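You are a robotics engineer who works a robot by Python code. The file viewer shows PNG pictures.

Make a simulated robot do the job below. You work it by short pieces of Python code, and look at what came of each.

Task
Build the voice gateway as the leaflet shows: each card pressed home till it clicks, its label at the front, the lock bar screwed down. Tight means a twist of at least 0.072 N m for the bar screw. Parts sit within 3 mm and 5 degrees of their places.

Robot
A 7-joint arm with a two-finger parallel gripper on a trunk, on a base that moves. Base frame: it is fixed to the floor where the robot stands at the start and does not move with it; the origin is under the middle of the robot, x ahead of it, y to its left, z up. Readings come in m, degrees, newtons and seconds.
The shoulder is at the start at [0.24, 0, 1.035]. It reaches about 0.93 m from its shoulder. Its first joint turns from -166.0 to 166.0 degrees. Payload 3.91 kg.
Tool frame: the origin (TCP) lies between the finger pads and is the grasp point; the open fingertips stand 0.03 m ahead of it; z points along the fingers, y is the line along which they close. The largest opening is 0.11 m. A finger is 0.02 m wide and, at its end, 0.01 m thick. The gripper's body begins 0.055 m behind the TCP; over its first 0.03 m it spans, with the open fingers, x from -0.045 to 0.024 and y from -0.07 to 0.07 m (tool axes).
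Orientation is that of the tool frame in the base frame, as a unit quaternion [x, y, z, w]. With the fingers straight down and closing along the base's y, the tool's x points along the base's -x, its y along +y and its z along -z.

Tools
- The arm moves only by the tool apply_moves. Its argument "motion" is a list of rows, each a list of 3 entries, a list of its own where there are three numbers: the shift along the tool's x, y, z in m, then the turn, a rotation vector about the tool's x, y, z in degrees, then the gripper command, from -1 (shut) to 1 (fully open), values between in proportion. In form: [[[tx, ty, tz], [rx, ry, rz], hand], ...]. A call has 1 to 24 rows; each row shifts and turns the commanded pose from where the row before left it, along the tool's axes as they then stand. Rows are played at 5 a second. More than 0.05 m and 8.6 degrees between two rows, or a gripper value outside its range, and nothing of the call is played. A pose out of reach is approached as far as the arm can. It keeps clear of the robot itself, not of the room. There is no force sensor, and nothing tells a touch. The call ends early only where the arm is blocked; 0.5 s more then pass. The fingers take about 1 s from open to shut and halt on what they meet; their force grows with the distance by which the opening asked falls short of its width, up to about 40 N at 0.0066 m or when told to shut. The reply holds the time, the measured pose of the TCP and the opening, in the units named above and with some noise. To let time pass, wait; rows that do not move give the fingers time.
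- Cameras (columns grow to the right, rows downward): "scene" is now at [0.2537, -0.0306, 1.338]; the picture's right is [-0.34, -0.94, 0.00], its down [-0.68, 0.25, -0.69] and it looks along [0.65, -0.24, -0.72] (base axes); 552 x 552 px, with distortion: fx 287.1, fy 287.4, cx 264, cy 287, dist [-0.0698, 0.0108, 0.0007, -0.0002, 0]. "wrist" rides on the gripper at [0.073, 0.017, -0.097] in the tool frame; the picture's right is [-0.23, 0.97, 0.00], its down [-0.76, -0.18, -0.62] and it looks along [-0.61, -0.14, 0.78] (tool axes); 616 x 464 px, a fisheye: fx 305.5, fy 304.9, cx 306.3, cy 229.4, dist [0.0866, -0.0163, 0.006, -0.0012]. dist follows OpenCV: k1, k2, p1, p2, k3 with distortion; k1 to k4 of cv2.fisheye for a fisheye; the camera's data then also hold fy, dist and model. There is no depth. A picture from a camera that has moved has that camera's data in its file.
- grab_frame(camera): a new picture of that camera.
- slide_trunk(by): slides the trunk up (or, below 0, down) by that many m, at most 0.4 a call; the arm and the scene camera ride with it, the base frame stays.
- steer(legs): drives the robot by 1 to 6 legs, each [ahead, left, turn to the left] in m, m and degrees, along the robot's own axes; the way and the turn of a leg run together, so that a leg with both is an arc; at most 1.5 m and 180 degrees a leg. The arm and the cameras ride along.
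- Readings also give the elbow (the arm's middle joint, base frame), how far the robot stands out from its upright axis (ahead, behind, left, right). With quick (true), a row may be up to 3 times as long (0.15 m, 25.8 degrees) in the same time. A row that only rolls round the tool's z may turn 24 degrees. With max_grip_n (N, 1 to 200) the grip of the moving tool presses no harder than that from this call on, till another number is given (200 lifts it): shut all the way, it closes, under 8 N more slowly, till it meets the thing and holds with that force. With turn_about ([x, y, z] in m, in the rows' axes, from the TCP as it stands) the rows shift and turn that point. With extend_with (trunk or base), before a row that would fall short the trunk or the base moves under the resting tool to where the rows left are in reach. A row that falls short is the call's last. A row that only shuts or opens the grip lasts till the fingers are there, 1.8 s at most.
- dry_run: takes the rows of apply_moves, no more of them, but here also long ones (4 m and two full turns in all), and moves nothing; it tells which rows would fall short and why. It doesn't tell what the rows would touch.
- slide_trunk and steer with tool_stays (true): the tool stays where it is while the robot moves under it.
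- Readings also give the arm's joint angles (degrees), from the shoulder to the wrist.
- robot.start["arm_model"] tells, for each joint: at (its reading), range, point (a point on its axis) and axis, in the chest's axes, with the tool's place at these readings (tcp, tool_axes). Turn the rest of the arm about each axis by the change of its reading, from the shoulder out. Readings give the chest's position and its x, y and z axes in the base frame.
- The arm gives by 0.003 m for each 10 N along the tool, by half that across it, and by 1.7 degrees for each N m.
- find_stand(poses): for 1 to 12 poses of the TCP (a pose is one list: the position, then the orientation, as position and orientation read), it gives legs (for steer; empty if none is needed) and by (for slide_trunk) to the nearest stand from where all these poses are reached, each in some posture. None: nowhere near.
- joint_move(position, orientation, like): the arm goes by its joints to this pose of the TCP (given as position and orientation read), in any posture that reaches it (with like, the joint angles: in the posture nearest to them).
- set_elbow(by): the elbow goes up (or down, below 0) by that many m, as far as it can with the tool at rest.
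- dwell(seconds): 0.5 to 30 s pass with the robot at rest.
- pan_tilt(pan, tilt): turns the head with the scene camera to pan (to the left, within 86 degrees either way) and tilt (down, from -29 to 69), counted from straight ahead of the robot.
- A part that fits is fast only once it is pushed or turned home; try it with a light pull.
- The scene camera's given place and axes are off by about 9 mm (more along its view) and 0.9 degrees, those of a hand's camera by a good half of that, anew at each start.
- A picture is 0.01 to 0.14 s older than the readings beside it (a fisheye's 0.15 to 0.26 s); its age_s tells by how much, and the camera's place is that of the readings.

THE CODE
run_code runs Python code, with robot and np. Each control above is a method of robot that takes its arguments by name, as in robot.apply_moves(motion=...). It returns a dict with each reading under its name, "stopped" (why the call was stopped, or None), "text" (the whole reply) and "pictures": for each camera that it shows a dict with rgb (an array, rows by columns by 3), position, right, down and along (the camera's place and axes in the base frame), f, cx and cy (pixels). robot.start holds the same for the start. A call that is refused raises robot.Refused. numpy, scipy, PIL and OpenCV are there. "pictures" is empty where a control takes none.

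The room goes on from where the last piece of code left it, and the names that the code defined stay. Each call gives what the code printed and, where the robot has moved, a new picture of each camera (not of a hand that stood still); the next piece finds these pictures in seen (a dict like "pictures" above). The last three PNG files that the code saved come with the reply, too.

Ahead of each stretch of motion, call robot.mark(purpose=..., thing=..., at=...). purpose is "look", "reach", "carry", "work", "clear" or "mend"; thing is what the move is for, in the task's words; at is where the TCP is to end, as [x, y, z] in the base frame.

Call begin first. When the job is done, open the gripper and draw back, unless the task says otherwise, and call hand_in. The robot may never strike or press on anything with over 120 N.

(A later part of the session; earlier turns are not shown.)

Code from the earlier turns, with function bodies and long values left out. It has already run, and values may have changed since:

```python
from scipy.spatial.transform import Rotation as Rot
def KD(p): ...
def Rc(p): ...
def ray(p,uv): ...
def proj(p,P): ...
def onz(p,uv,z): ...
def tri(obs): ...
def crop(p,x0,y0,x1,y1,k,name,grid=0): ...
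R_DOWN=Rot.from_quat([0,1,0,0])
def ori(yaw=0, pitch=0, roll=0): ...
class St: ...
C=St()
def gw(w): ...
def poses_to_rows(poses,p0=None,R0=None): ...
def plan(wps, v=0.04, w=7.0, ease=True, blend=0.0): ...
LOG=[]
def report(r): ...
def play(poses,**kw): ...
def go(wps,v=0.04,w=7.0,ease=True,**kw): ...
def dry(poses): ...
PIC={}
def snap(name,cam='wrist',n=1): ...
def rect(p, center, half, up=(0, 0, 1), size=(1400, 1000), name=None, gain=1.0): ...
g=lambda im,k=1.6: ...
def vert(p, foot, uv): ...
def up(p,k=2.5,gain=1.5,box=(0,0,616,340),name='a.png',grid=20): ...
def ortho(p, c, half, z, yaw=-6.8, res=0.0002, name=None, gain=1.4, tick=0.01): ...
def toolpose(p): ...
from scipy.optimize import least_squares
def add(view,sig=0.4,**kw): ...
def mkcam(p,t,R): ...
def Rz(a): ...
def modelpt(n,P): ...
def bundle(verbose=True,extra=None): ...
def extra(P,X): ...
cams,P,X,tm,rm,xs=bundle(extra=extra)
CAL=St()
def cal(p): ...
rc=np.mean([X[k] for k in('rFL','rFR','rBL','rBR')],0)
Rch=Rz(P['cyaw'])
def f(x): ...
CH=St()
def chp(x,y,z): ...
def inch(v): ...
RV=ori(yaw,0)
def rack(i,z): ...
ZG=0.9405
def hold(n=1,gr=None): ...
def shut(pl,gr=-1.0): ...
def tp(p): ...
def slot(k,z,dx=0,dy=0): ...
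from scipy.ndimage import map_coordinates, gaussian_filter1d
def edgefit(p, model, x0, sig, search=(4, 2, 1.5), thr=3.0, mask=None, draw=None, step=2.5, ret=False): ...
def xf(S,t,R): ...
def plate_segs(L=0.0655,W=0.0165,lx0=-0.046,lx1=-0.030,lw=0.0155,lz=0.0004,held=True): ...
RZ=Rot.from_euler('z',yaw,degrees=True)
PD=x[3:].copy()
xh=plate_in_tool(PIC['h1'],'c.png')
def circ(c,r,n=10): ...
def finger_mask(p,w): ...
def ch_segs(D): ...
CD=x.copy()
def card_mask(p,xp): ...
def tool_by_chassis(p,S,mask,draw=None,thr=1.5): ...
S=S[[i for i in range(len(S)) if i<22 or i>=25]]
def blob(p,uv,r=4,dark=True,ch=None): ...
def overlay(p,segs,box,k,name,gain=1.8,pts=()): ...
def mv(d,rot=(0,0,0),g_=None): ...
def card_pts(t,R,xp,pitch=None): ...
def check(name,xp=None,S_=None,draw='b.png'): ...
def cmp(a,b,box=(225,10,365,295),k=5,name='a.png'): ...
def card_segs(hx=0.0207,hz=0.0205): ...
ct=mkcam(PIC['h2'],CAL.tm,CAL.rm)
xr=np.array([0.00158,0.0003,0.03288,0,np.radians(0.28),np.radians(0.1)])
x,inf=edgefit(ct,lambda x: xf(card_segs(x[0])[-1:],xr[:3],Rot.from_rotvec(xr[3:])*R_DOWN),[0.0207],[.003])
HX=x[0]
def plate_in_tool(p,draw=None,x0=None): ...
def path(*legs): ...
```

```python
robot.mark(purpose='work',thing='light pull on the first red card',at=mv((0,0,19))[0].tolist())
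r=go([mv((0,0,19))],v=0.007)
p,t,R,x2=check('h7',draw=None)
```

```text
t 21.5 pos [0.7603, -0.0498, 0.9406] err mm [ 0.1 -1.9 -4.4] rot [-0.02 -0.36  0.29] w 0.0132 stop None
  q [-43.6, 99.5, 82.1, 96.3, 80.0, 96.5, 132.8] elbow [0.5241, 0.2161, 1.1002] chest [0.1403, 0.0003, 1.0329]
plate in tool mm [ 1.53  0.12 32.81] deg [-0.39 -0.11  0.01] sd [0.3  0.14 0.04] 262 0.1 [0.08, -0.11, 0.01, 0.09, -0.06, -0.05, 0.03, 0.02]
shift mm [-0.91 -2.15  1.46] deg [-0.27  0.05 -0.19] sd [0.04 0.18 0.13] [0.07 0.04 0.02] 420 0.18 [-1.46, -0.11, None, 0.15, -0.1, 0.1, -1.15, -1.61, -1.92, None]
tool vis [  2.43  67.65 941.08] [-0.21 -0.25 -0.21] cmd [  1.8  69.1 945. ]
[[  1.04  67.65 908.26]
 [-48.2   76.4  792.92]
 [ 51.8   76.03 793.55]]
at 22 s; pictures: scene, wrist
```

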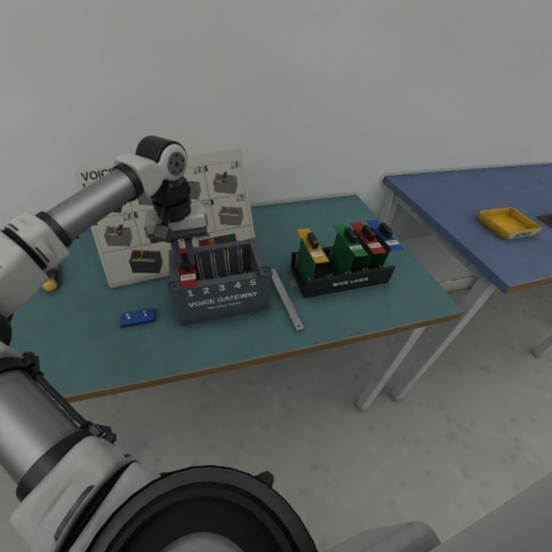

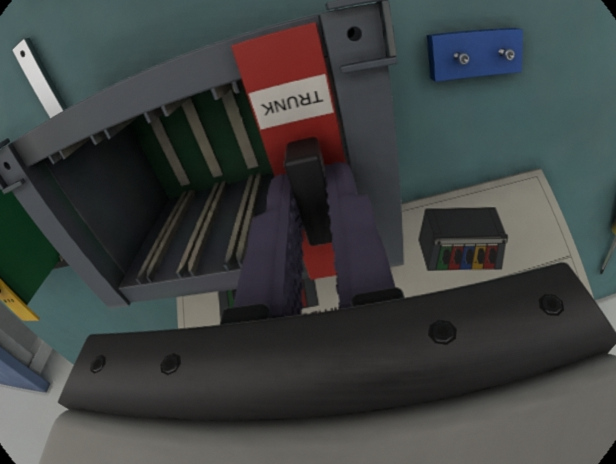

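```python
def rack(i,z): return rc*[1,1,0]+Rch@np.array([-0.0014,(1-i)*0.05+0.001,z])
def release_and_grasp(i,name,prev):
    here=C.p.copy(); up1=here*[1,1,0]+[0,0,0.965]
    robot.mark(purpose='clear',thing=prev,at=up1.tolist())
    r=play([(C.p.copy(),C.R,gw(0.018))])
    robot.mark(purpose='reach',thing=name,at=rack(i,ZG).tolist())
    pl=path(([(up1,None,None)],0.012),([(up1+Rch@[0,-0.03,0.017],RV,gw(0.022)),(rack(i,0.982)+Rch@[0,0.025,0],RV,gw(0.03)),(rack(i,0.968),RV,gw(0.03))],0.04,True),([(rack(i,ZG),RV,gw(0.028))],0.014))
    return play(shut(pl))
d=np.abs(PIC['h6']['rgb'].astype(float)-PIC['h7']['rgb']); print(d.mean(),np.abs(PIC['h4']['rgb'].astype(float)-PIC['h5']['rgb']).mean())
r=release_and_grasp(0,'yellow card','first red card')
p=snap('g2',n=4); tp(p); xg=plate_in_tool(p)
```

```text
4.636770646738319 3.573260701224063
t 22.3 pos [0.761, -0.0503, 0.9437] err mm [ 0.8 -2.4 -1.3] rot [ 0.11 -0.25 -0.28] w 0.0183 stop None
  q [-43.4, 99.6, 82.0, 95.9, 79.8, 96.7, 133.4] elbow [0.5182, 0.2189, 1.1034] chest [0.1402, -0.0004, 1.0351]
t 25.8 pos [0.7331, -0.3474, 0.9399] err mm [ 0.9 -1.3 -0.6] rot [ 0.22 -0.13 -0.04] w 0.0132 stop None
  q [-3.2, 101.6, 87.9, 75.5, 79.4, 94.9, 114.1] elbow [0.595, -0.0133, 1.1064] chest [0.14, -0.0003, 1.0351]
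tool in chassis frame mm [  10.54 -229.8   940.11] rot [ 0.16 -0.05 -0.14] cmd [   9.53 -230.36  940.5 ]
plate in tool mm [-0.34  0.42 31.93] deg [-0.19  0.19 -0.23] sd [0.31 0.13 0.04] 261 0.13 [0.05, -0.25, 0.21, 0.05, -0.18, -0.03, 0.15, -0.06]
at 26 s; pictures: scene, wrist
```

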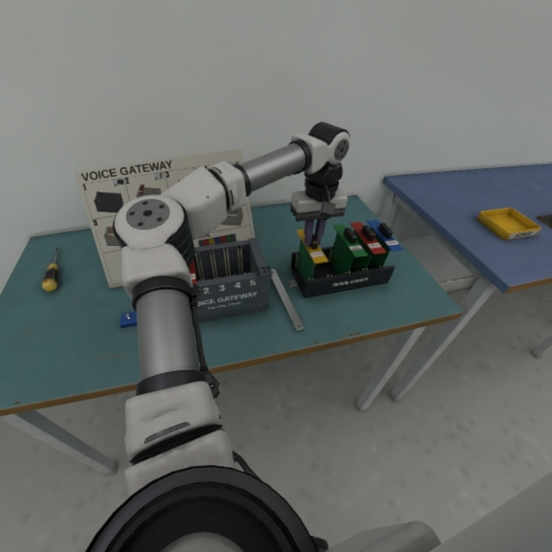

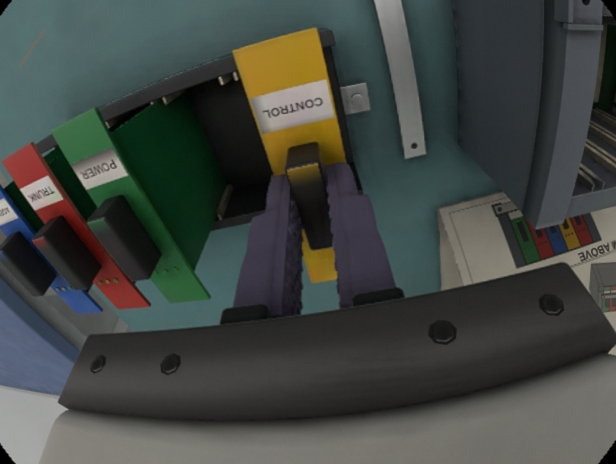

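```python
def tool_by_chassis(p,S,mask,draw=None,thr=1.5,init=(0,-0.0015,0.0005),quiet=False):
    t,R=toolpose(p); t=t+np.array(init)
    def mod(x):
        R2=Rot.from_rotvec(x[3:])*R; return mkcam(p,t+x[:3]+R2.apply(CAL.tm),R2*CAL.rm),S
    x,inf=edgefit(p,mod,np.zeros(6),[.0015]*3+[np.radians(.15)]*3,mask=mask,draw=draw,thr=thr,search=(5,3,2,1.5))
    if not quiet: print('shift mm',((x[:3]+init)*1e3).round(2),'deg',np.degrees(x[3:]).round(2),'sd',(inf['sd'][:3]*1e3).round(2),np.degrees(inf['sd'][3:]).round(2),inf['n'],inf['med'],inf['seg'][:10])
    return t+x[:3],Rot.from_rotvec(x[3:])*R
t7,R7=tool_by_chassis(PIC['h7'],S,card_mask(PIC['h7'],xh)); print('card 1 under pull',inch(t7)*1e3)
SALL=xf(ch_segs(CD),CH.o,RZ)
def S_for(k):
    # chassis edges still in sight when slots < k are filled
    idx=[0,1,3,4,5]+([2] if k==1 else [])+[6+j for j in range(4) if 4-j>k]+list(range(10,22))
    for j,sl in enumerate((5,4,3,2,1)):
        if sl>k and sl<5: idx+=[22+3*j,23+3*j,24+3*j]
    return SALL[idx]
YT=lambda k: 0.0666+(1-k)*0.0338   # plate middle in the chassis frame
def carry(i,k,name,xg,dy,ztop=1.095):
    tgt=chp(0.0003+xg[0],YT(k)-xg[1]+dy,1.0265+xg[2])
    robot.mark(purpose='carry',thing=name,at=tgt.tolist())
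    pl=path(([(rack(i,0.99),RV,-1)],0.02),([(rack(i,ztop-0.025),RV,-1),(rack(i,ztop)+Rch@[0,0.018,0],RV,-1),(tgt*[1,1,0]+[0,0,ztop-0.008]+Rch@[0,-0.03,0],RV,-1),(tgt+[0,0,0.008],RV,-1)],0.04),([(tgt,RV,-1)],0.01))
    return play(pl)
r=carry(0,2,'yellow card',xg,0.0025,1.088)
p,t,R,x2=check('y1',S_=S_for(2))
```

```text
shift mm [-1.62 -3.1   2.02] deg [ 0.1  -0.16  0.08] sd [0.04 0.04 0.07] [0.03 0.03 0.02] 495 0.18 [-0.3, 0.02, 0.2, -0.01, -0.11, 0.25, -1.14, -1.33, -1.45, None]
card 1 under pull [  1.8398  66.6237 941.6362]
t 28.9 pos [0.7554, -0.0828, 1.0583] err mm [ 1.1 -1.2 -0.1] rot [ 0.11 -0.12 -0.27] w 0.0132 stop None
  q [-37.4, 107.6, 73.9, 87.4, 72.4, 106.0, 132.2] elbow [0.5314, 0.1819, 1.1527] chest [0.1401, -0.0004, 1.0349]
plate in tool mm [-0.36  0.37 31.97] deg [-0.15  0.2  -0.18] sd [0.32 0.14 0.05] 261 0.16 [0.03, -0.26, 0.23, 0.01, -0.14, -0.02, 0.09, -0.1]
shift mm [ 0.37 -2.08  1.09] deg [ 0.02  0.23 -0.3 ] sd [0.34 0.4  0.17] [0.12 0.12 0.05] 238 0.24 [-0.04, 0.06, -0.0, -0.12, 0.14, -1.11, None, -1.36, -0.49, 0.75]
tool vis [   1.72   32.5  1058.27] [ 0.03  0.16 -0.63] cmd [  -0.04   34.88 1058.43]
[[   1.99   32.89 1026.31]
 [ -48.66   42.36  911.63]
 [  51.34   41.56  911.  ]]
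at 29 s; pictures: scene, wrist, b.png
```

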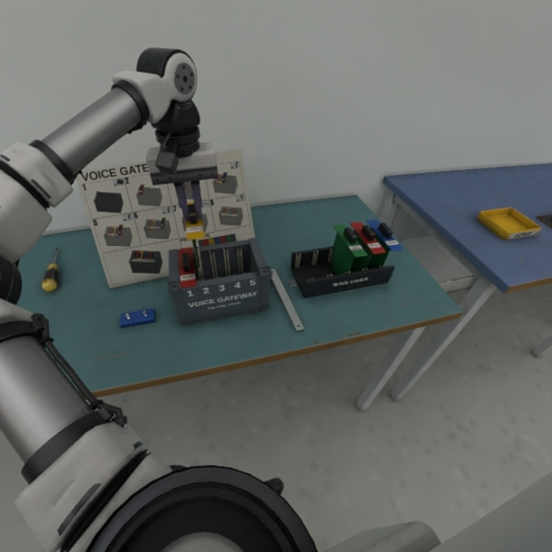

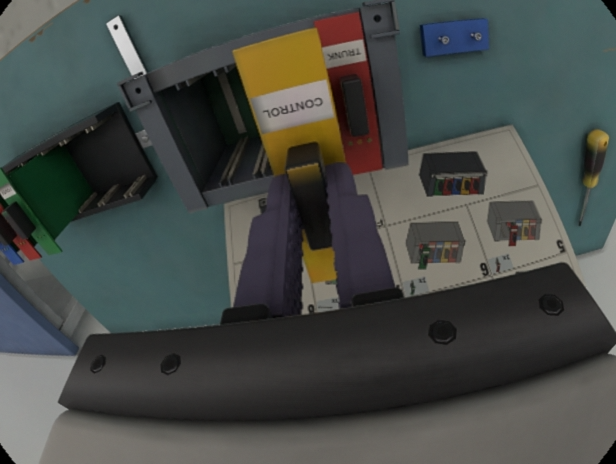

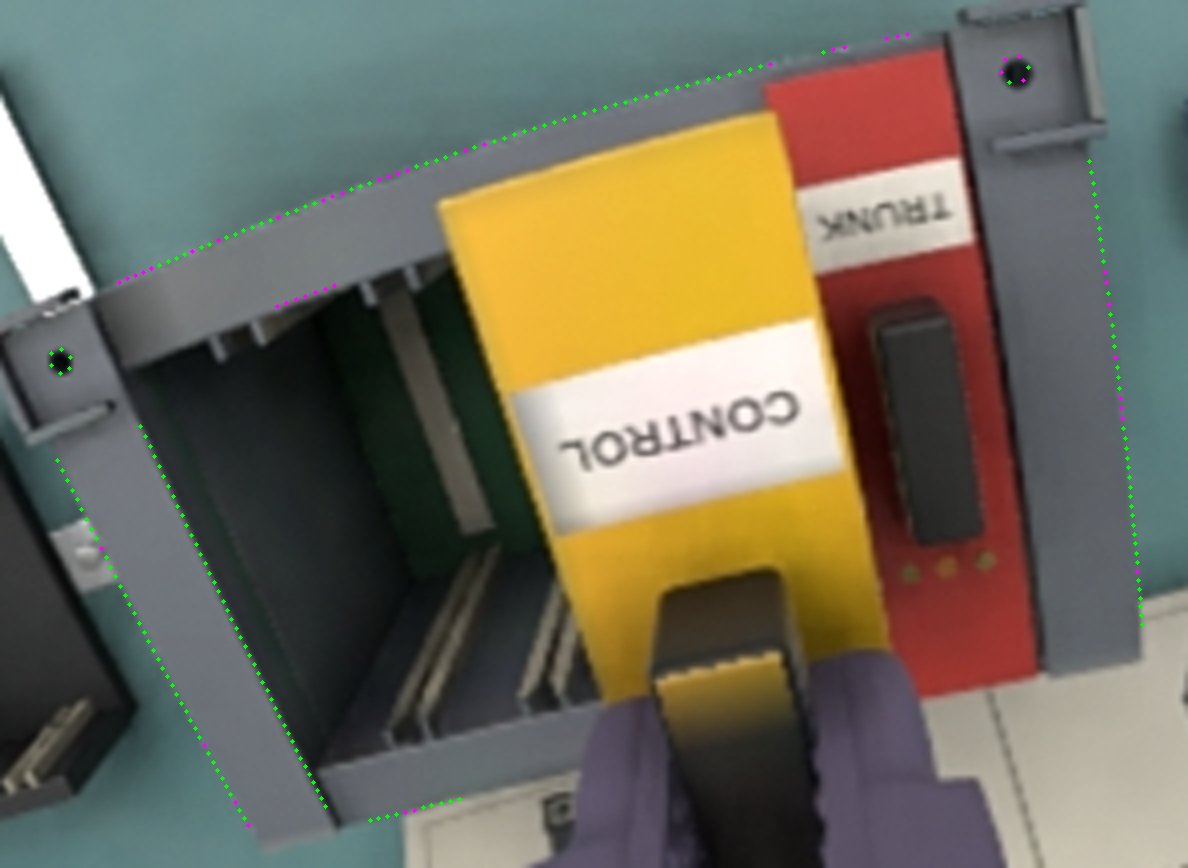

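```python
def measure(p,cam,S,sr,mask=None,thr=1.5,step=2.5,lum=True):
    im=p['rgb'].astype(float); Y=im@[.299,.587,.114]
    chans=[Y] if lum else [im[...,c] for c in range(3)]
    S=np.array(S); ua=proj(cam,S[:,0]).reshape(-1,2); ub=proj(cam,S[:,1]).reshape(-1,2); I=[];T=[]
    for i in range(len(S)):
        n=max(1,int(np.linalg.norm(ua[i]-ub[i])/step)); I+=[i]*n; T+=list((np.arange(n)+.5)/n)
    I=np.array(I);T=np.array(T)[:,None]; Pt=lambda dt: S[I,0]*(1-T-dt)+S[I,1]*(T+dt)
    uv=proj(cam,Pt(0)); tg=proj(cam,Pt(1e-3))-uv; tg/=np.linalg.norm(tg,axis=1)[:,None]; nr=np.c_[-tg[:,1],tg[:,0]]
    d=np.arange(-sr-1,sr+1.01,0.2); prof=0
    for o in(-1,0,1):
        Q=uv[:,None]+nr[:,None]*d[None,:,None]+o*tg[:,None]
        prof=prof+np.stack([map_coordinates(c,[Q[...,1],Q[...,0]],order=3,mode='nearest') for c in chans],-1)/3
    gr=np.linalg.norm(gaussian_filter1d(prof,2.5,axis=1,order=1,mode='nearest'),axis=-1)/0.2
    k=gr[:,5:-5].argmax(1)+5; n=np.arange(len(k)); a,b,c=gr[n,k-1],gr[n,k],gr[n,k+1]
    ok=(b>thr)&(b>=a)&(b>=c)&(uv[:,0]>2)&(uv[:,1]>2)&(uv[:,0]<im.shape[1]-3)&(uv[:,1]<im.shape[0]-3)
    if mask is not None: ok&=~mask[np.clip(uv[:,1].round().astype(int),0,im.shape[0]-1),np.clip(uv[:,0].round().astype(int),0,im.shape[1]-1)]
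    off=d[k]+0.2*np.clip(0.5*(a-c)/np.minimum(a-2*b+c,-1e-9),-1,1)
    return I[ok],T[ok],(uv+nr*off[:,None])[ok],nr[ok]
def feat_x(p,t,R,mask):
    cam=mkcam(p,t+R.apply(CAL.tm),R*CAL.rm); out={}
    for n,seg,z in [('rearout',[(0.0679,-0.08,0.9045),(0.0679,0.08,0.9045)],.9045),('rearin',[(0.0513,-0.08,0.9045),(0.0513,0.08,0.9045)],.9045),('frontin',[(-0.0511,-0.08,0.9045),(-0.0511,0.08,0.9045)],.9045),('frontout',[(-0.0675,-0.08,0.9045),(-0.0675,0.08,0.9045)],.9045)]:
        I,T,M,nr=measure(p,cam,xf([seg],CH.o,RZ),2.5,mask,4)
        out[n]=round(float(np.median([inch(v)[0] for v in onz(cam,M,z)]))*1e3,2) if len(I)>3 else None
    for sg in(1,-1):
        u=proj(cam,chp(-0.0577,sg*0.0964-0.0003,0.9085))
        if u[1]>6 and 6<u[0]<610: out[sg]=(inch(onz(cam,blob(p,u,r=0.0045*305/np.linalg.norm(cam['position']-chp(-0.0577,sg*0.0964,0.9085))+1),0.9085))[:2]*1e3).round(2).tolist()
    return out
for nm,k,xp in [('ch1',0,None),('B',0,None),('h1',1,xh),('h2',1,xh),('h3',1,xh),('h6',1,xh),('y1',2,x2)]:
    q=PIC[nm]; m=card_mask(q,xp) if xp is not None else finger_mask(q,0.11 if nm=='ch1' else 0.06)>0
    t_,R_=tool_by_chassis(q,S_for(k) if k else SALL,m,quiet=True,init=(0,-0.0015*(k>0),0))
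    print(nm,(inch(t_)*1e3).round(1),feat_x(q,t_,R_,m))
```

```text
ch1 [ 23.4   7.  990. ] {'rearout': 67.87, 'rearin': 50.85, 'frontin': -51.15, 'frontout': -67.67, -1: [-57.69, -96.73]}
B [   2.7 -156.   989.8] {'rearout': 67.85, 'rearin': 50.83, 'frontin': -51.13, 'frontout': None, -1: [-58.19, -96.86]}
h1 [   0.3   64.2 1071.1] {'rearout': 69.34, 'rearin': 50.93, 'frontin': -50.46, 'frontout': -68.07, 1: [-57.82, 96.06], -1: [-57.41, -96.8]}
h2 [   2.    66.1 1056.3] {'rearout': 67.84, 'rearin': 50.56, 'frontin': -50.93, 'frontout': -67.53, 1: [-58.13, 96.01], -1: [-57.88, -96.69]}
h3 [   1.2   66.5 1040.6] {'rearout': 67.71, 'rearin': 50.64, 'frontin': -50.95, 'frontout': -67.54, 1: [-58.28, 95.84], -1: [-57.94, -96.63]}
h6 [  1.5  66.5 941.7] {'rearout': 67.85, 'rearin': 50.86, 'frontin': -50.84, 'frontout': -67.76, 1: [-58.21, 95.98], -1: [-57.99, -96.63]}
y1 [   1.7   32.5 1058.3] {'rearout': 67.97, 'rearin': 50.94, 'frontin': -50.3, 'frontout': -67.61, 1: [-56.86, 96.45], -1: [-57.49, -96.76]}
at 29 s; pictures: none, as the robot has not moved
```

```python
def S_for(k):
    S_=[[(-0.04,-0.0003+sg*0.1074,.9085),(0.06,-0.0003+sg*0.1074,.9085)] for sg in(1,-1)]
    S_+=[[(-0.04,-0.0003+sg*0.0856,.9085),(0.06,-0.0003+sg*0.0856,.9085)] for sg in((1,-1) if k<=1 else (-1,))]
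    ytop=0.08 if k<=1 else YT(k)+0.012
    S_+=[[(0.06785,-0.08,.9045),(0.06785,ytop,.9045)],[(0.0508,-0.08,.9045),(0.0508,ytop,.9045)]]
    S_+=[[(-0.051,0.0076+(j+.25)*0.0338,.9045),(-0.051,0.0076+(j+.75)*0.0338,.9045)] for j in(-2,-1,0,1) if 0.0076+(j+.75)*0.0338<ytop]+[[(-0.051,-0.082,.9045),(-0.051,-0.068,.9045)]]
    for sl in (4,3,2,1):
        if sl>k:
            y=0.0076+(3-sl)*0.0338; S_+=[[(P['cbx'],y-0.004,P['cbz']),(P['cbx'],y+0.004,P['cbz'])]]+[[(-0.02,y+sg*0.005,P['cbz']),(0.038,y+sg*0.005,P['cbz'])] for sg in(1,-1)]
    return xf(S_,CH.o,RZ)
HOLE={1:np.array([-0.058,0.0960,0.9085]),-1:np.array([-0.058,-0.0967,0.9085])}
def tool_by_chassis(p,S,mask,draw=None,init=(0,-0.0015,0.0005),quiet=False,holes=HOLE,pts=()):
    t,R=toolpose(p); t=t+np.array(init); x=np.zeros(6); sig=np.array([.0015]*3+[np.radians(.17)]*3)
    def cam(x):
        R2=Rot.from_rotvec(x[3:])*R; return mkcam(p,t+x[:3]+R2.apply(CAL.tm),R2*CAL.rm)
    for sr in(5,3,2,1.5):
        c=cam(x); I,T,M,nr=measure(p,c,S,sr,mask,2.0); Q=S[I,0]*(1-T)+S[I,1]*T; wt=1/np.sqrt(np.maximum(1,np.bincount(I)[I]/6))
        HP=[];HU=[]
        for h in holes.values():
            w_=chp(*h); u=proj(c,w_)
            if u[1]>7 and 7<u[0]<609 and not mask[int(u[1]),int(u[0])]:
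                HP.append(w_);HU.append(blob(p,u,r=0.0045*305/np.linalg.norm(c['position']-w_)+1.5))
        for w_,u in pts: HP.append(w_);HU.append(u)
        def res(x):
            c=cam(x); return np.r_[((proj(c,Q)-M)*nr).sum(1)/0.3*wt,((proj(c,HP)-np.array(HU)).ravel()/0.12 if HP else []),x/sig]
        sol=least_squares(res,x,x_scale=0.001,loss='soft_l1'); x=sol.x
    e=((proj(cam(x),Q)-M)*nr).sum(1)
    if not quiet: print('shift mm',((x[:3]+init)*1e3).round(2),'deg',np.degrees(x[3:]).round(2),'n',len(e),'med',np.median(abs(e)).round(2),[round(float(np.median(e[I==i])),2) for i in np.unique(I)][:12],'holes',(proj(cam(x),HP)-np.array(HU)).round(2).tolist() if HP else None)
    return t+x[:3],Rot.from_rotvec(x[3:])*R
for nm,k,xp in [('h2',1,xh),('h3',1,xh),('h6',1,xh),('h7',1,xh),('y1',2,x2)]:
    q=PIC[nm]; t,R=tool_by_chassis(q,S_for(k),card_mask(q,xp)); print(nm,(inch(t)*1e3).round(2),(CH.R.T@(R*RV.inv()).as_rotvec(degrees=True)).round(2),card_pts(t,R,xp,0.22).round(2).tolist())
```

```text
shift mm [-0.22 -2.2   2.27] deg [ 0.11 -0.16 -0.07] n 236 med 0.15 [-0.02, -0.13, -0.01, 0.03, 0.2, -0.03, 0.0, 0.08, -0.22, 0.03, -0.15, 0.17] holes [[-0.06, 0.07], [-0.03, -0.01]]
h2 [   2.     66.02 1056.5 ] [ 0.1  -0.16 -0.02] [[0.54, 66.21, 1023.81], [-49.56, 75.56, 908.88], [50.44, 75.28, 908.77]]
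shift mm [ 0.47 -1.29  0.58] deg [ 0.05 -0.13  0.02] n 245 med 0.13 [0.09, -0.12, -0.07, 0.1, 0.13, -0.18, -0.07, -0.08, -0.23, 0.07, -0.1, 0.12] holes [[0.01, 0.14], [-0.01, 0.14]]
h3 [   1.31   66.48 1040.86] [ 0.08 -0.19  0.03] [[-0.13, 66.66, 1008.17], [-50.16, 75.92, 893.21], [49.84, 75.74, 893.16]]
shift mm [-0.89 -2.09  1.72] deg [ 0.02 -0.14 -0.13] n 394 med 0.12 [-0.17, -0.02, 0.13, -0.07, 0.03, 0.03, 0.08, -0.04, -0.2, -0.04, 0.04, -0.16] holes [[0.03, 0.71]]
h6 [  1.32  66.43 941.86] [ 0.24 -0.52  0.05] [[0.07, 66.7, 909.16], [-49.32, 76.25, 793.94], [50.68, 76.1, 794.47]]
shift mm [-2.09 -3.04  2.19] deg [ 0.11 -0.32  0.02] n 396 med 0.12 [-0.31, -0.03, 0.21, -0.09, 0.05, -0.01, 0.05, -0.08, -0.18, -0.03, 0.09, -0.14] holes [[0.06, 0.35]]
h7 [  1.37  66.62 941.81] [ 0.2  -0.57  0.01] [[0.14, 66.87, 909.12], [-49.13, 76.39, 793.85], [50.87, 76.16, 794.46]]
shift mm [-1.93 -1.91  1.14] deg [-0.03 -0.28 -0.11] n 153 med 0.15 [-0.07, 0.01, -0.06, 0.07, 0.26, -0.09, 0.24, -0.3] holes [[-0.11, 0.06], [0.03, 0.02]]
y1 [  -0.58   32.39 1058.32] [ 0.05 -0.36 -0.45] [[-0.02, 32.78, 1026.35], [-49.7, 42.12, 911.24], [50.3, 41.64, 911.48]]
at 29 s; pictures: none, as the robot has not moved
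```

```python
def check(name,k,x0=None):
    p=snap(name,n=4); x2=plate_in_tool(p,x0=x0)
    t,R=tool_by_chassis(p,S_for(k),card_mask(p,x2))
    cp=card_pts(t,R,x2); print(name,'tool vis',(inch(t)*1e3).round(2),(CH.R.T@(R*RV.inv()).as_rotvec(degrees=True)).round(2),'cmd',(inch(C.p)*1e3).round(2),'card',cp.round(2).tolist()); return p,t,R,x2,cp
def insert(k,name,tag,d,rot,x1,z1):
    # z1: plate height seen before
    robot.mark(purpose='carry',thing=name,at=mv((d[0],d[1],-18))[0].tolist())
    play(path(([mv((d[0],d[1],-3),rot)],0.004),([mv((d[0],d[1],-18),rot)],0.005)))
    p,t,R,x2,cp=check(tag+'2',k,x1)
    if abs(x2[4]-x1[4])>np.radians(0.5) or abs(x2[2]-x1[2])>0.0005 or abs(cp[0,2]-(z1-18))>1.3:
        print('CAUGHT?'); return False
    dz=909.0-cp[0,2]
    robot.mark(purpose='work',thing='press the '+name+' home',at=mv((0,0,dz))[0].tolist())
    play(path(([mv((0,0,dz+8))],0.016),([mv((0,0,dz-13.5))],0.0055))+[(mv((0,0,dz-13.5))[0],C.R,C.g)])
    p,t,R,x2,cp=check(tag+'3',k,x1)
    if cp[0,2]>909.7: print('NOT HOME?'); return False
    robot.mark(purpose='work',thing='light pull on the '+name,at=mv((0,0,16.5))[0].tolist())
    go([mv((0,0,16.5))],v=0.007)
    p,t,R,x2,cp=check(tag+'4',k,x1)
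    return cp[0,2]<909.9
ok=insert(2,'yellow card','y',(-0.2,-0.1),(0,0.05,0.3),x2,1026.35); print(ok)
```

```text
t 29.9 pos [0.7545, -0.0817, 1.0398] err mm [ 0.4  0.  -0.6] rot [-0.01 -0.16 -0.11] w 0.0132 stop None
  q [-38.0, 106.3, 74.9, 89.4, 73.4, 104.5, 130.9] elbow [0.5322, 0.1834, 1.142] chest [0.1401, -0.0004, 1.0349]
plate in tool mm [-0.38  0.32 31.96] deg [-0.21  0.16 -0.15] sd [0.31 0.14 0.04] 261 0.15 [0.04, -0.24, 0.2, 0.03, -0.09, -0.09, 0.13, -0.07]
shift mm [-1.72 -1.8   4.7 ] deg [-0.08 -0.41 -0.  ] n 179 med 0.16 [-0.05, -0.13, -0.07, 0.2, 0.11, -0.13, 0.03, -0.23] holes [[-0.09, 0.1], [-0.03, -0.01]]
y2 tool vis [  -1.     33.02 1043.14] [-0.04 -0.46  0.17] cmd [  -0.24   34.78 1040.43] card [[-0.37, 33.32, 1011.18], [-49.83, 41.97, 895.92], [50.17, 42.52, 896.44]]
CAUGHT?
False
at 30 s; pictures: scene, wrist
```

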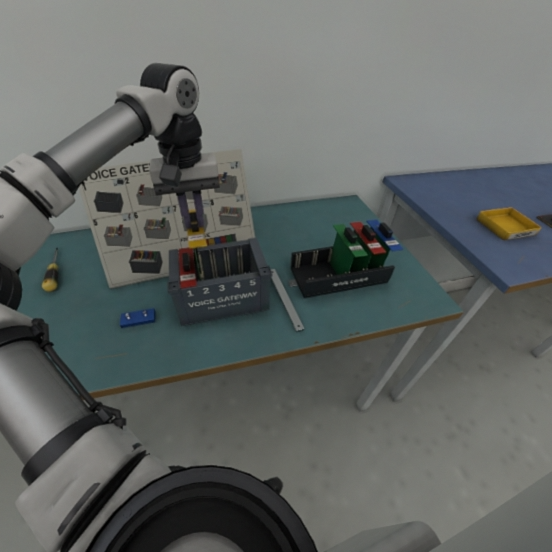

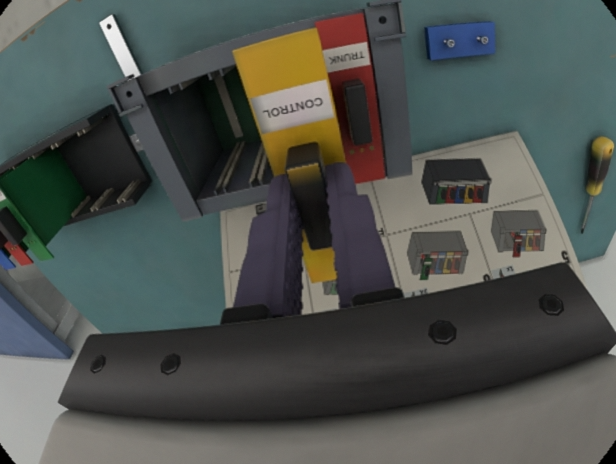

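```python
print(PIC['y2']['age_s'],seen['wrist']['age_s'],PIC['y2']['position'],seen['wrist']['position'])
p,t,R,x2b,cp=check('y2b',2,x2); print(p['age_s'])
q=dict(seen['wrist']); t,R=tool_by_chassis(q,S_for(2),card_mask(q,x2)); print(inch(t)*1e3)
```

```text
0.201 0.201 [ 0.6843 -0.0562  1.1369] [ 0.6843 -0.0562  1.1369]
plate in tool mm [-0.38  0.33 31.97] deg [-0.21  0.14 -0.16] sd [0.31 0.14 0.04] 261 0.14 [0.04, -0.25, 0.2, 0.03, -0.09, -0.09, 0.13, -0.05]
shift mm [-1.71 -1.81  4.71] deg [-0.08 -0.41 -0.  ] n 179 med 0.15 [-0.02, -0.11, -0.07, 0.2, 0.09, -0.13, 0.04, -0.23] holes [[-0.09, 0.1], [-0.03, -0.0]]
y2b tool vis [  -0.98   33.01 1043.15] [-0.03 -0.45  0.17] cmd [  -0.24   34.78 1040.43] card [[-0.35, 33.32, 1011.19], [-49.79, 41.97, 895.91], [50.21, 42.53, 896.45]]
0.201
shift mm [-1.67 -1.83  4.68] deg [-0.08 -0.39 -0.  ] n 181 med 0.16 [-0.04, -0.15, -0.07, 0.19, 0.13, -0.13, 0.07, -0.23] holes [[-0.08, 0.08], [-0.04, -0.01]]
[  -0.9414   32.9887 1043.122 ]
at 30 s; pictures: none, as the robot has not moved
```

```python
r=robot.dwell(seconds=0.5); report(r)
p,t,R,x2b,cp=check('y2c',2,x2)
```

```text
t 30.4 pos [0.7545, -0.0817, 1.0401] err mm [ 0.4  0.  -0.3] rot [-0.13 -0.16 -0.11] w 0.0131 stop None
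  q [-38.0, 106.3, 74.9, 89.4, 73.4, 104.6, 131.0] elbow [0.5322, 0.1834, 1.142] chest [0.1401, -0.0004, 1.0349]
plate in tool mm [-0.37  0.32 31.96] deg [-0.23  0.18 -0.14] sd [0.31 0.14 0.04] 261 0.15 [0.05, -0.24, 0.21, 0.01, -0.06, -0.15, 0.12, -0.07]
shift mm [-1.64 -1.89  1.27] deg [-0.04 -0.3  -0.01] n 177 med 0.11 [-0.05, -0.05, -0.01, 0.01, 0.17, -0.07, -0.11, -0.25] holes [[-0.1, 0.09], [0.03, 0.04]]
y2c tool vis [  -0.83   33.01 1040.01] [-0.02 -0.33  0.15] cmd [  -0.24   34.78 1040.43] card [[-0.28, 33.32, 1008.05], [-50.02, 42.02, 892.92], [49.97, 42.54, 893.18]]
at 30 s; pictures: scene, wrist
```

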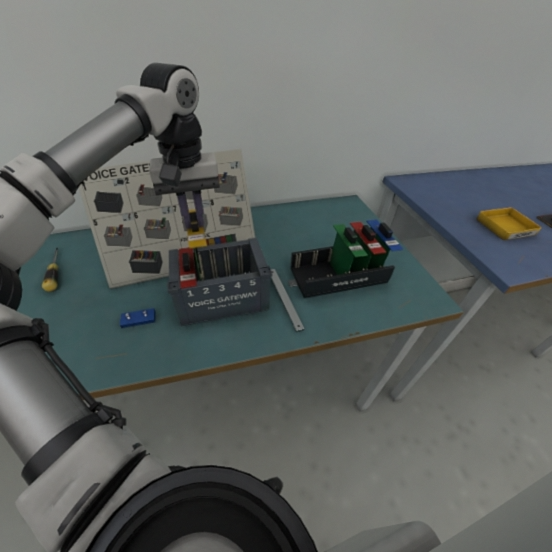

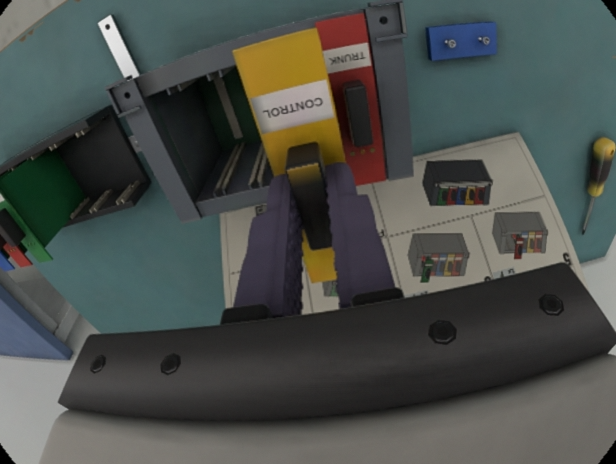

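```python
def still(pl,n=2): return pl+[pl[-1]]*n
def press(k,name,tag,x1,z):
    dz=909.0-z
    robot.mark(purpose='work',thing='press the '+name+' home',at=mv((0,0,dz))[0].tolist())
    play(still(path(([mv((0,0,dz+8))],0.016),([mv((0,0,dz-12))],0.005))))
    p,t,R,x2,cp=check(tag+'3',k,x1)
    if cp[0,2]>909.7: print('NOT HOME?'); return False
    robot.mark(purpose='work',thing='light pull on the '+name,at=mv((0,0,15))[0].tolist())
    play(still(plan([mv((0,0,15.5))],v=0.007)))
    p,t,R,x2,cp=check(tag+'4',k,x1)
    return cp[0,2]<909.9
C.p=C.p+Rch@[0,-0.0000,0]
ok=press(2,'yellow card','y',x2,cp[0,2]); print(ok)
```

```text
t 32.9 pos [0.7538, -0.0828, 0.9411] err mm [-0.3 -1.1 11.7] rot [-0.02 -0.28  0.01] w 0.0131 stop None
  q [-39.8, 98.8, 81.9, 96.4, 80.4, 96.9, 128.8] elbow [0.5367, 0.2006, 1.0965] chest [0.1391, 0.0001, 1.0352]
plate in tool mm [-0.38  0.22 31.93] deg [-0.2  -0.01 -0.03] sd [0.3  0.14 0.04] 261 0.13 [0.09, -0.27, 0.16, 0.1, -0.1, -0.03, 0.1, -0.01]
shift mm [-0.86 -2.29  1.47] deg [ 0.14 -0.21 -0.05] n 312 med 0.14 [-0.17, 0.02, -0.08, 0.11, 0.05, -0.02, -0.16, -0.19, 0.02, -0.16, 0.12] holes [[-0.26, 0.21], [0.02, 0.48]]
y3 tool vis [ -0.75  32.68 940.76] [ 0.16 -0.41  0.18] cmd [ -0.24  34.78 929.38] card [[-0.14, 33.0, 908.83], [-49.32, 42.15, 793.49], [50.68, 42.5, 794.23]]
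t 34.0 pos [0.754, -0.0825, 0.9411] err mm [-0.1 -0.8 -3.8] rot [-0.13 -0.16 -0.11] w 0.0131 stop None
  q [-40.1, 98.9, 81.7, 96.6, 80.2, 96.9, 128.9] elbow [0.5333, 0.2029, 1.097] chest [0.1396, 0.0001, 1.0341]
plate in tool mm [-0.39  0.21 31.94] deg [-0.07  0.01 -0.01] sd [0.3  0.13 0.04] 261 0.14 [0.08, -0.26, 0.17, 0.07, -0.1, -0.03, 0.11, -0.06]
shift mm [-0.05 -2.1   0.86] deg [ 0.16 -0.28 -0.01] n 312 med 0.16 [-0.11, 0.07, -0.11, 0.08, 0.08, -0.02, -0.11, -0.26, -0.04, -0.21, 0.08] holes [[-0.24, 0.23], [0.05, 0.49]]
y4 tool vis [ -0.63  32.95 940.8 ] [ 0.03 -0.33  0.06] cmd [ -0.24  34.78 944.88] card [[-0.06, 33.17, 908.86], [-49.42, 42.18, 793.58], [50.57, 42.29, 794.15]]
True
at 34 s; pictures: scene, wrist
```

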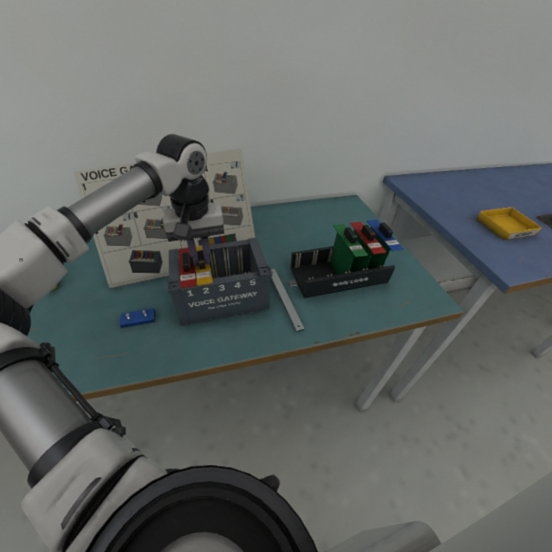

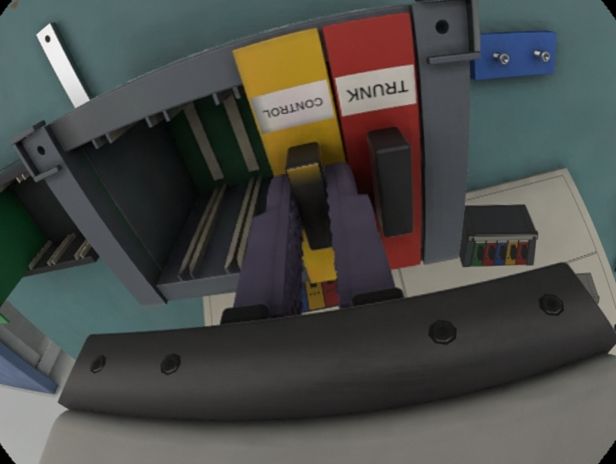

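```python
def rack(i,z): return rc*[1,1,0]+Rch@np.array([-0.0012,(1-i)*0.05+0.001,z])
r=release_and_grasp(4,'blue card','yellow card')
p=snap('g3',n=4); tp(p); xg=plate_in_tool(p)
```

```text
t 35.1 pos [0.7536, -0.0824, 0.9447] err mm [-0.5 -0.7 -0.2] rot [-0.13 -0.16 -0.11] w 0.018 stop None
  q [-39.9, 99.1, 81.5, 96.2, 79.9, 97.2, 129.0] elbow [0.536, 0.2001, 1.0974] chest [0.1391, 0.0001, 1.0344]
t 39.1 pos [0.711, -0.5297, 0.9761] err mm [ 2.4 15.  35.6] rot [-0.11  0.12 -0.04] w 0.0299 stop None
  q [44.0, 102.2, 98.4, 8.5, 79.8, 100.8, 134.3] elbow [0.4663, -0.2718, 1.109] chest [0.1389, 0.0011, 1.0367]
tool in chassis frame mm [  10.05 -414.61  976.3 ] rot [-0.04  0.01 -0.07] cmd [   9.73 -430.36  940.5 ]
plate in tool mm [ 1.   -0.04 34.77] deg [-0.07  6.5   0.01] sd [0.48 0.31 0.07] 137 0.18 [-0.02, -0.05, -0.13, 0.37, -0.32, 0.07, 0.02, 0.02]
at 39 s; pictures: scene, wrist
```

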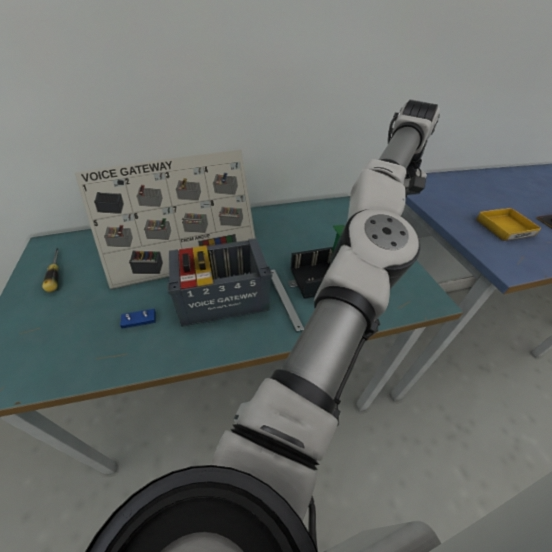

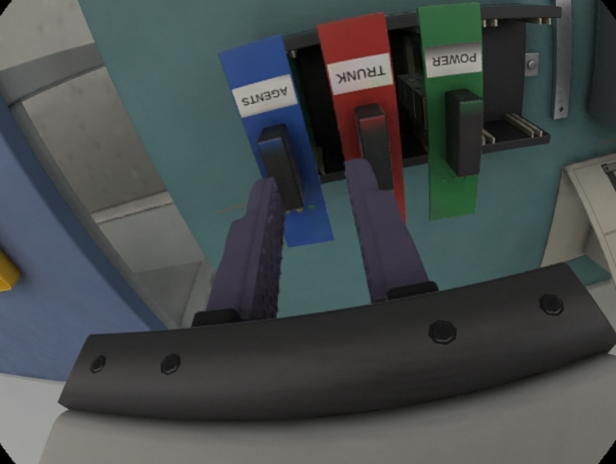

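```python
print(r['text']); print(LOG[-2]['t'])
sp3=cal(snap('scene3','scene',n=6))
for uv in [(0,409),(140,385),(290,350),(463,312)]: print(onz(sp3,uv,0.785))
for n,uv in dict(sd_end=(48.5,290),sd_mid=(51,274),sdtip=(56.7,248.5)).items(): print(n,onz(sp3,uv,0.80))
print('leafBL',onz(sp3,(110,288),0.785))
q_=lambda R: R.as_quat().tolist()
print(robot.find_stand(poses=[list(rack(4,0.94))+q_(RV),list(rack(4,1.095))+q_(RV),list(slot(3,1.09))+q_(RV)])['text'])
```

```text
t: 39.1
position: [0.711, -0.5297, 0.9761]
orientation: [0.06, 0.998, -0.001, -0.001]
gripper_width: 0.0299
joint angles: [44.0, 102.2, 98.4, 8.5, 79.8, 100.8, 134.3]
elbow: [0.4663, -0.2718, 1.109]
out of reach, approached as far as the arm can: row 15 (row 15: the arm is stretched; short by 0.018 m and 0.0 degrees)
joints allow a turn about the tool's z of: [40.0, -300.0]
trunk travel left (down, up): [-0.55, 0.132]
robot x, y, heading: [-0.0051, -0.003, 0.1]
stands out: [0.762, 0.34, 0.34, 0.588]
chest position: [0.1389, 0.0011, 1.0367]
chest axes: [[1.0, 0.0, -0.0001], [0.0, 1.0, -0.0001], [0.0001, 0.0001, 1.0]]
head pan, tilt: [-20.1, 46.3]
35.1
[0.6177 0.3762 0.785 ]
[0.578  0.1032 0.785 ]
[ 0.5483 -0.2168  0.785 ]
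[ 0.4897 -0.678   0.785 ]
sd_end [0.9227 0.3135 0.8   ]
sd_mid [0.9888 0.3157 0.8   ]
sdtip [1.1096 0.3151 0.8   ]
leafBL [0.8888 0.1599 0.785 ]
legs: [[0.15, -0.15, 0.0]]
by: 0.0
at 39 s; pictures: scene, wrist
```

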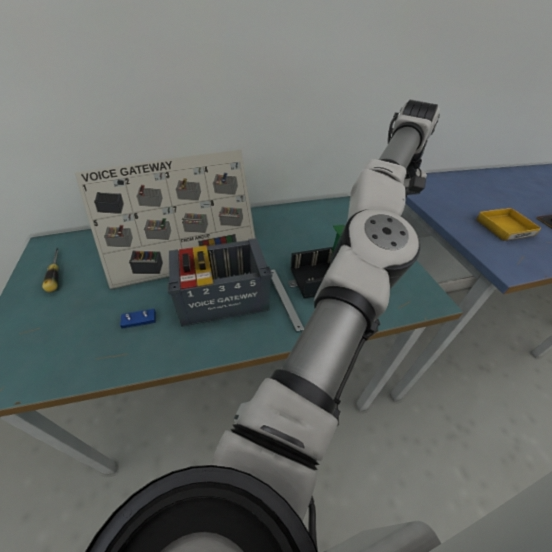

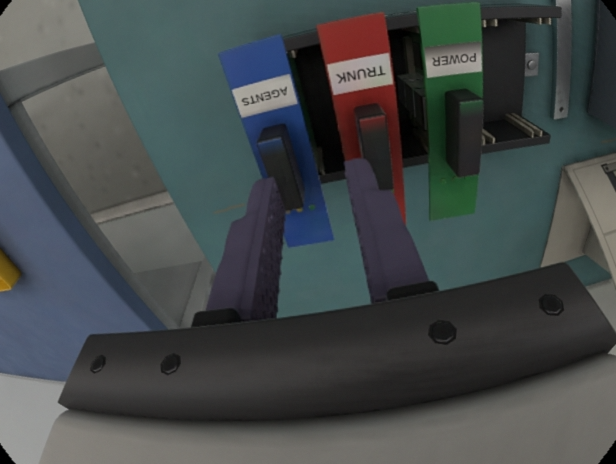

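```python
robot.mark(purpose='reach',thing='blue card',at=rack(4,ZG).tolist())
r=robot.steer(legs=[[0.12,-0.08,0]],tool_stays=True); print(r['text'])
C.p=np.array(r['position']); C.R=Rot.from_quat(r['orientation']); C.g=gw(0.03)
p=snap('g3b',n=4); tp(p)
def plate_world(p,c,draw=None,z=0.9085,mask=None):
    cam=cal(p); S_=plate_segs(*PD)[:-1]
    x,inf=edgefit(cam,lambda x: xf(S_,x[:3],Rot.from_euler('z',x[3])),[c[0],c[1],z,P['cyaw']],[.01,.01,.003,.03],search=(8,4,1.5),draw=draw,mask=mask)
    print('plate',(inch(x[:3])*1e3).round(2),'yaw',np.degrees(x[3]).round(2),inf['med'],inf['seg']); return x
xb=plate_world(p,rack(4,0),'a.png'); xr2=plate_world(p,rack(3,0))
```

```text
t: 40.0
position: [0.7107, -0.5292, 0.9759]
orientation: [0.06, 0.998, -0.001, -0.001]
gripper_width: 0.0299
joint angles: [47.7, 101.7, 99.1, 1.5, 80.5, 101.4, 137.8]
elbow: [0.4541, -0.2853, 1.1043]
trunk travel left (down, up): [-0.552, 0.131]
robot x, y, heading: [0.0016, -0.0002, -0.0]
stands out: [0.76, 0.34, 0.34, 0.587]
chest position: [0.1414, -0.0016, 1.0369]
chest axes: [[1.0, 0.0001, 0.0001], [-0.0001, 1.0, -0.0002], [-0.0001, 0.0002, 1.0]]
head pan, tilt: [-20.1, 46.3]
cut short: leg 1
tool in chassis frame mm [   9.73 -414.22  976.07] rot [-0.07  0.04 -0.1 ] cmd [   9.96 -414.69  975.9 ]
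plate [   9.74 -430.44  908.34] yaw -6.82 0.12 [0.2, -0.17, -0.03, 0.03, 0.22, -0.1, -0.06]
plate [   9.51 -380.78  909.62] yaw -6.88 0.13 [-0.06, -0.04, 0.16, -0.08, -0.24, 0.04, 0.33]
at 40 s; pictures: scene, wrist, a.png
```

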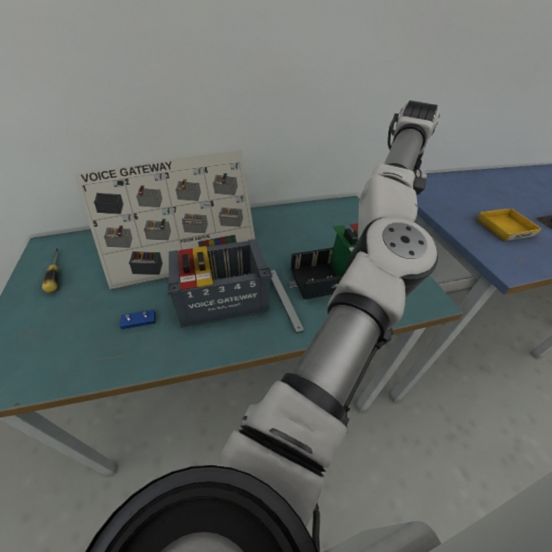

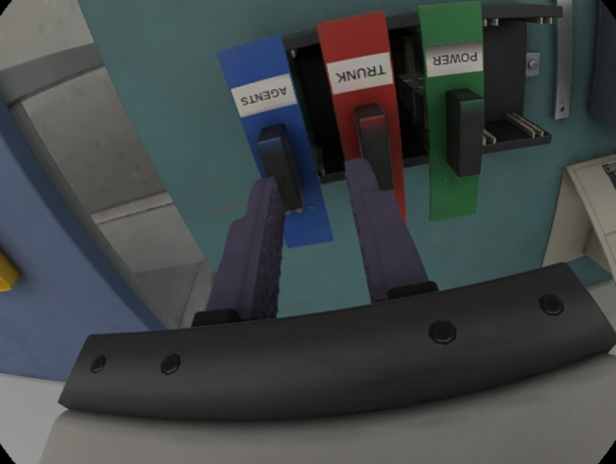

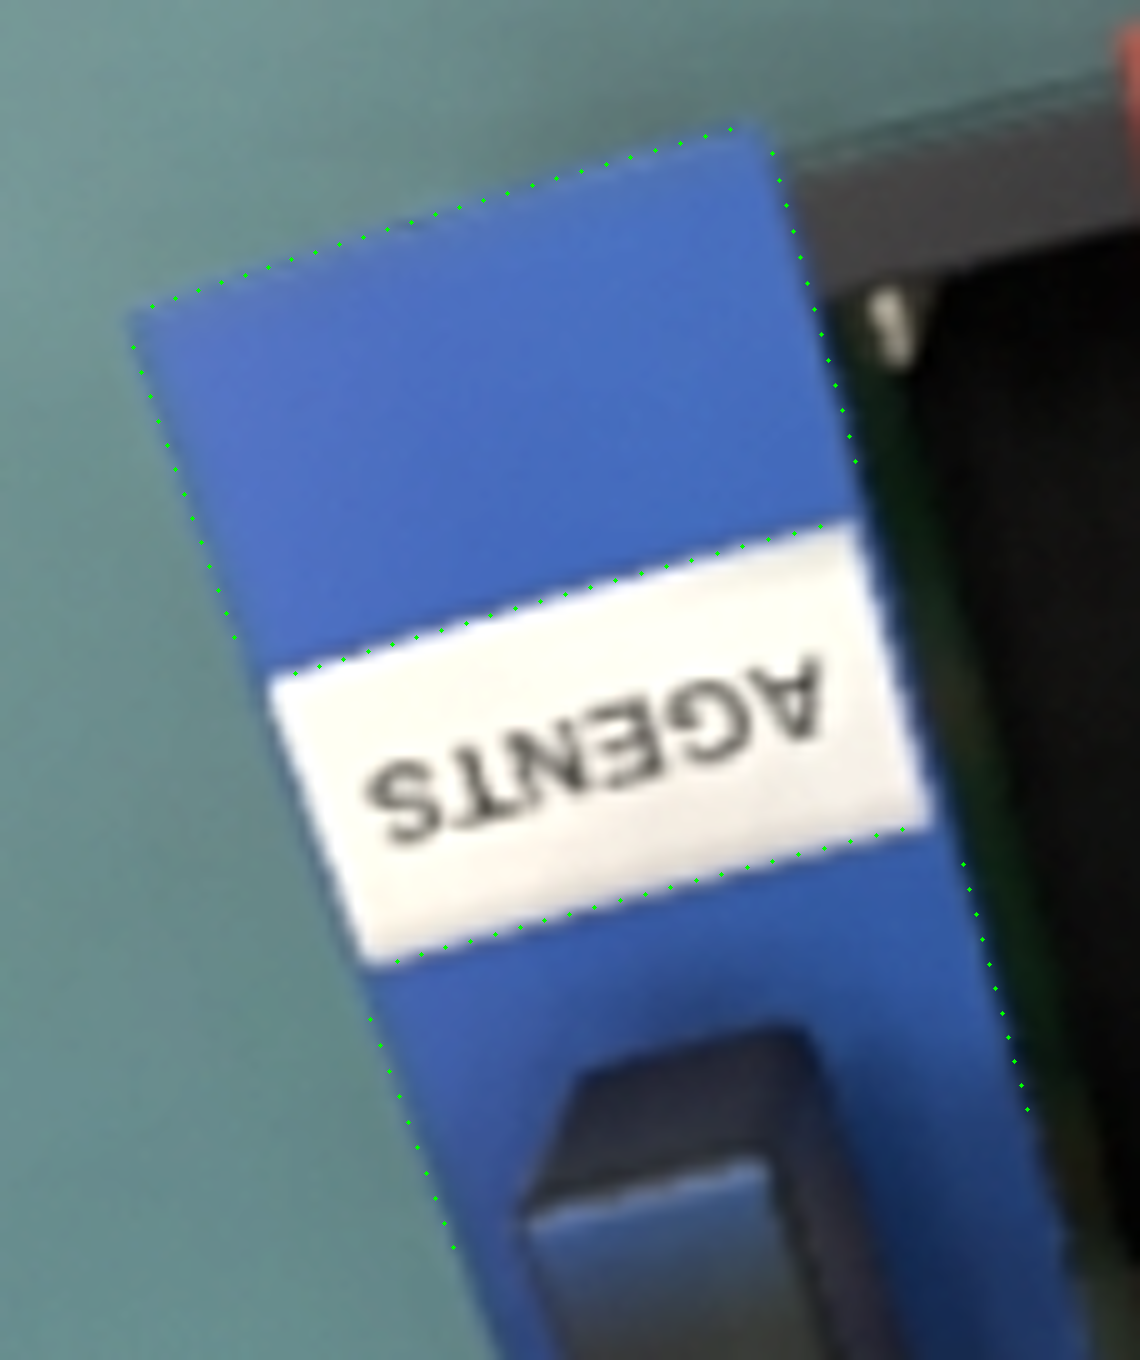

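```python
robot.mark(purpose='reach',thing='blue card',at=rack(4,ZG).tolist())
r=robot.steer(legs=[[0.115,-0.07,0]]); print(r['text'])
p=snap('g3c',n=2); t,R=tp(p)
C.p=(np.array(r['position'])+t)/2; C.R=Rot.concatenate([Rot.from_quat(r['orientation']),R]).mean()
pl=still(plan([(rack(4,0.972),RV,gw(0.03))],v=0.035)); dry(pl);
```

```text
t: 41.7
position: [0.8251, -0.5978, 0.9773]
orientation: [0.06, 0.998, -0.001, -0.001]
gripper_width: 0.0299
joint angles: [47.6, 101.7, 99.1, 1.6, 80.5, 101.4, 137.7]
elbow: [0.568, -0.3535, 1.1029]
trunk travel left (down, up): [-0.552, 0.131]
robot x, y, heading: [0.1165, -0.0712, -0.1]
stands out: [0.76, 0.34, 0.34, 0.587]
chest position: [0.2567, -0.0698, 1.0367]
chest axes: [[1.0, 0.0, 0.0002], [0.0, 1.0, -0.0002], [-0.0002, 0.0002, 1.0]]
head pan, tilt: [-20.1, 46.3]
tool in chassis frame mm [ 131.53 -470.95  975.74] rot [-0.19  0.09 -0.13] cmd [   9.96 -414.69  975.9 ]
would fall short: row 1, 2, 3, 4, 5 (row 1: joint 4 at its end (1 is at the shoulder); short by 0.016 m and 0.0 degrees; another posture of the arm reaches the last pose; with extend_with the robot looks for a place from which the rows are in reach)
at 42 s; pictures: scene, wrist
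```

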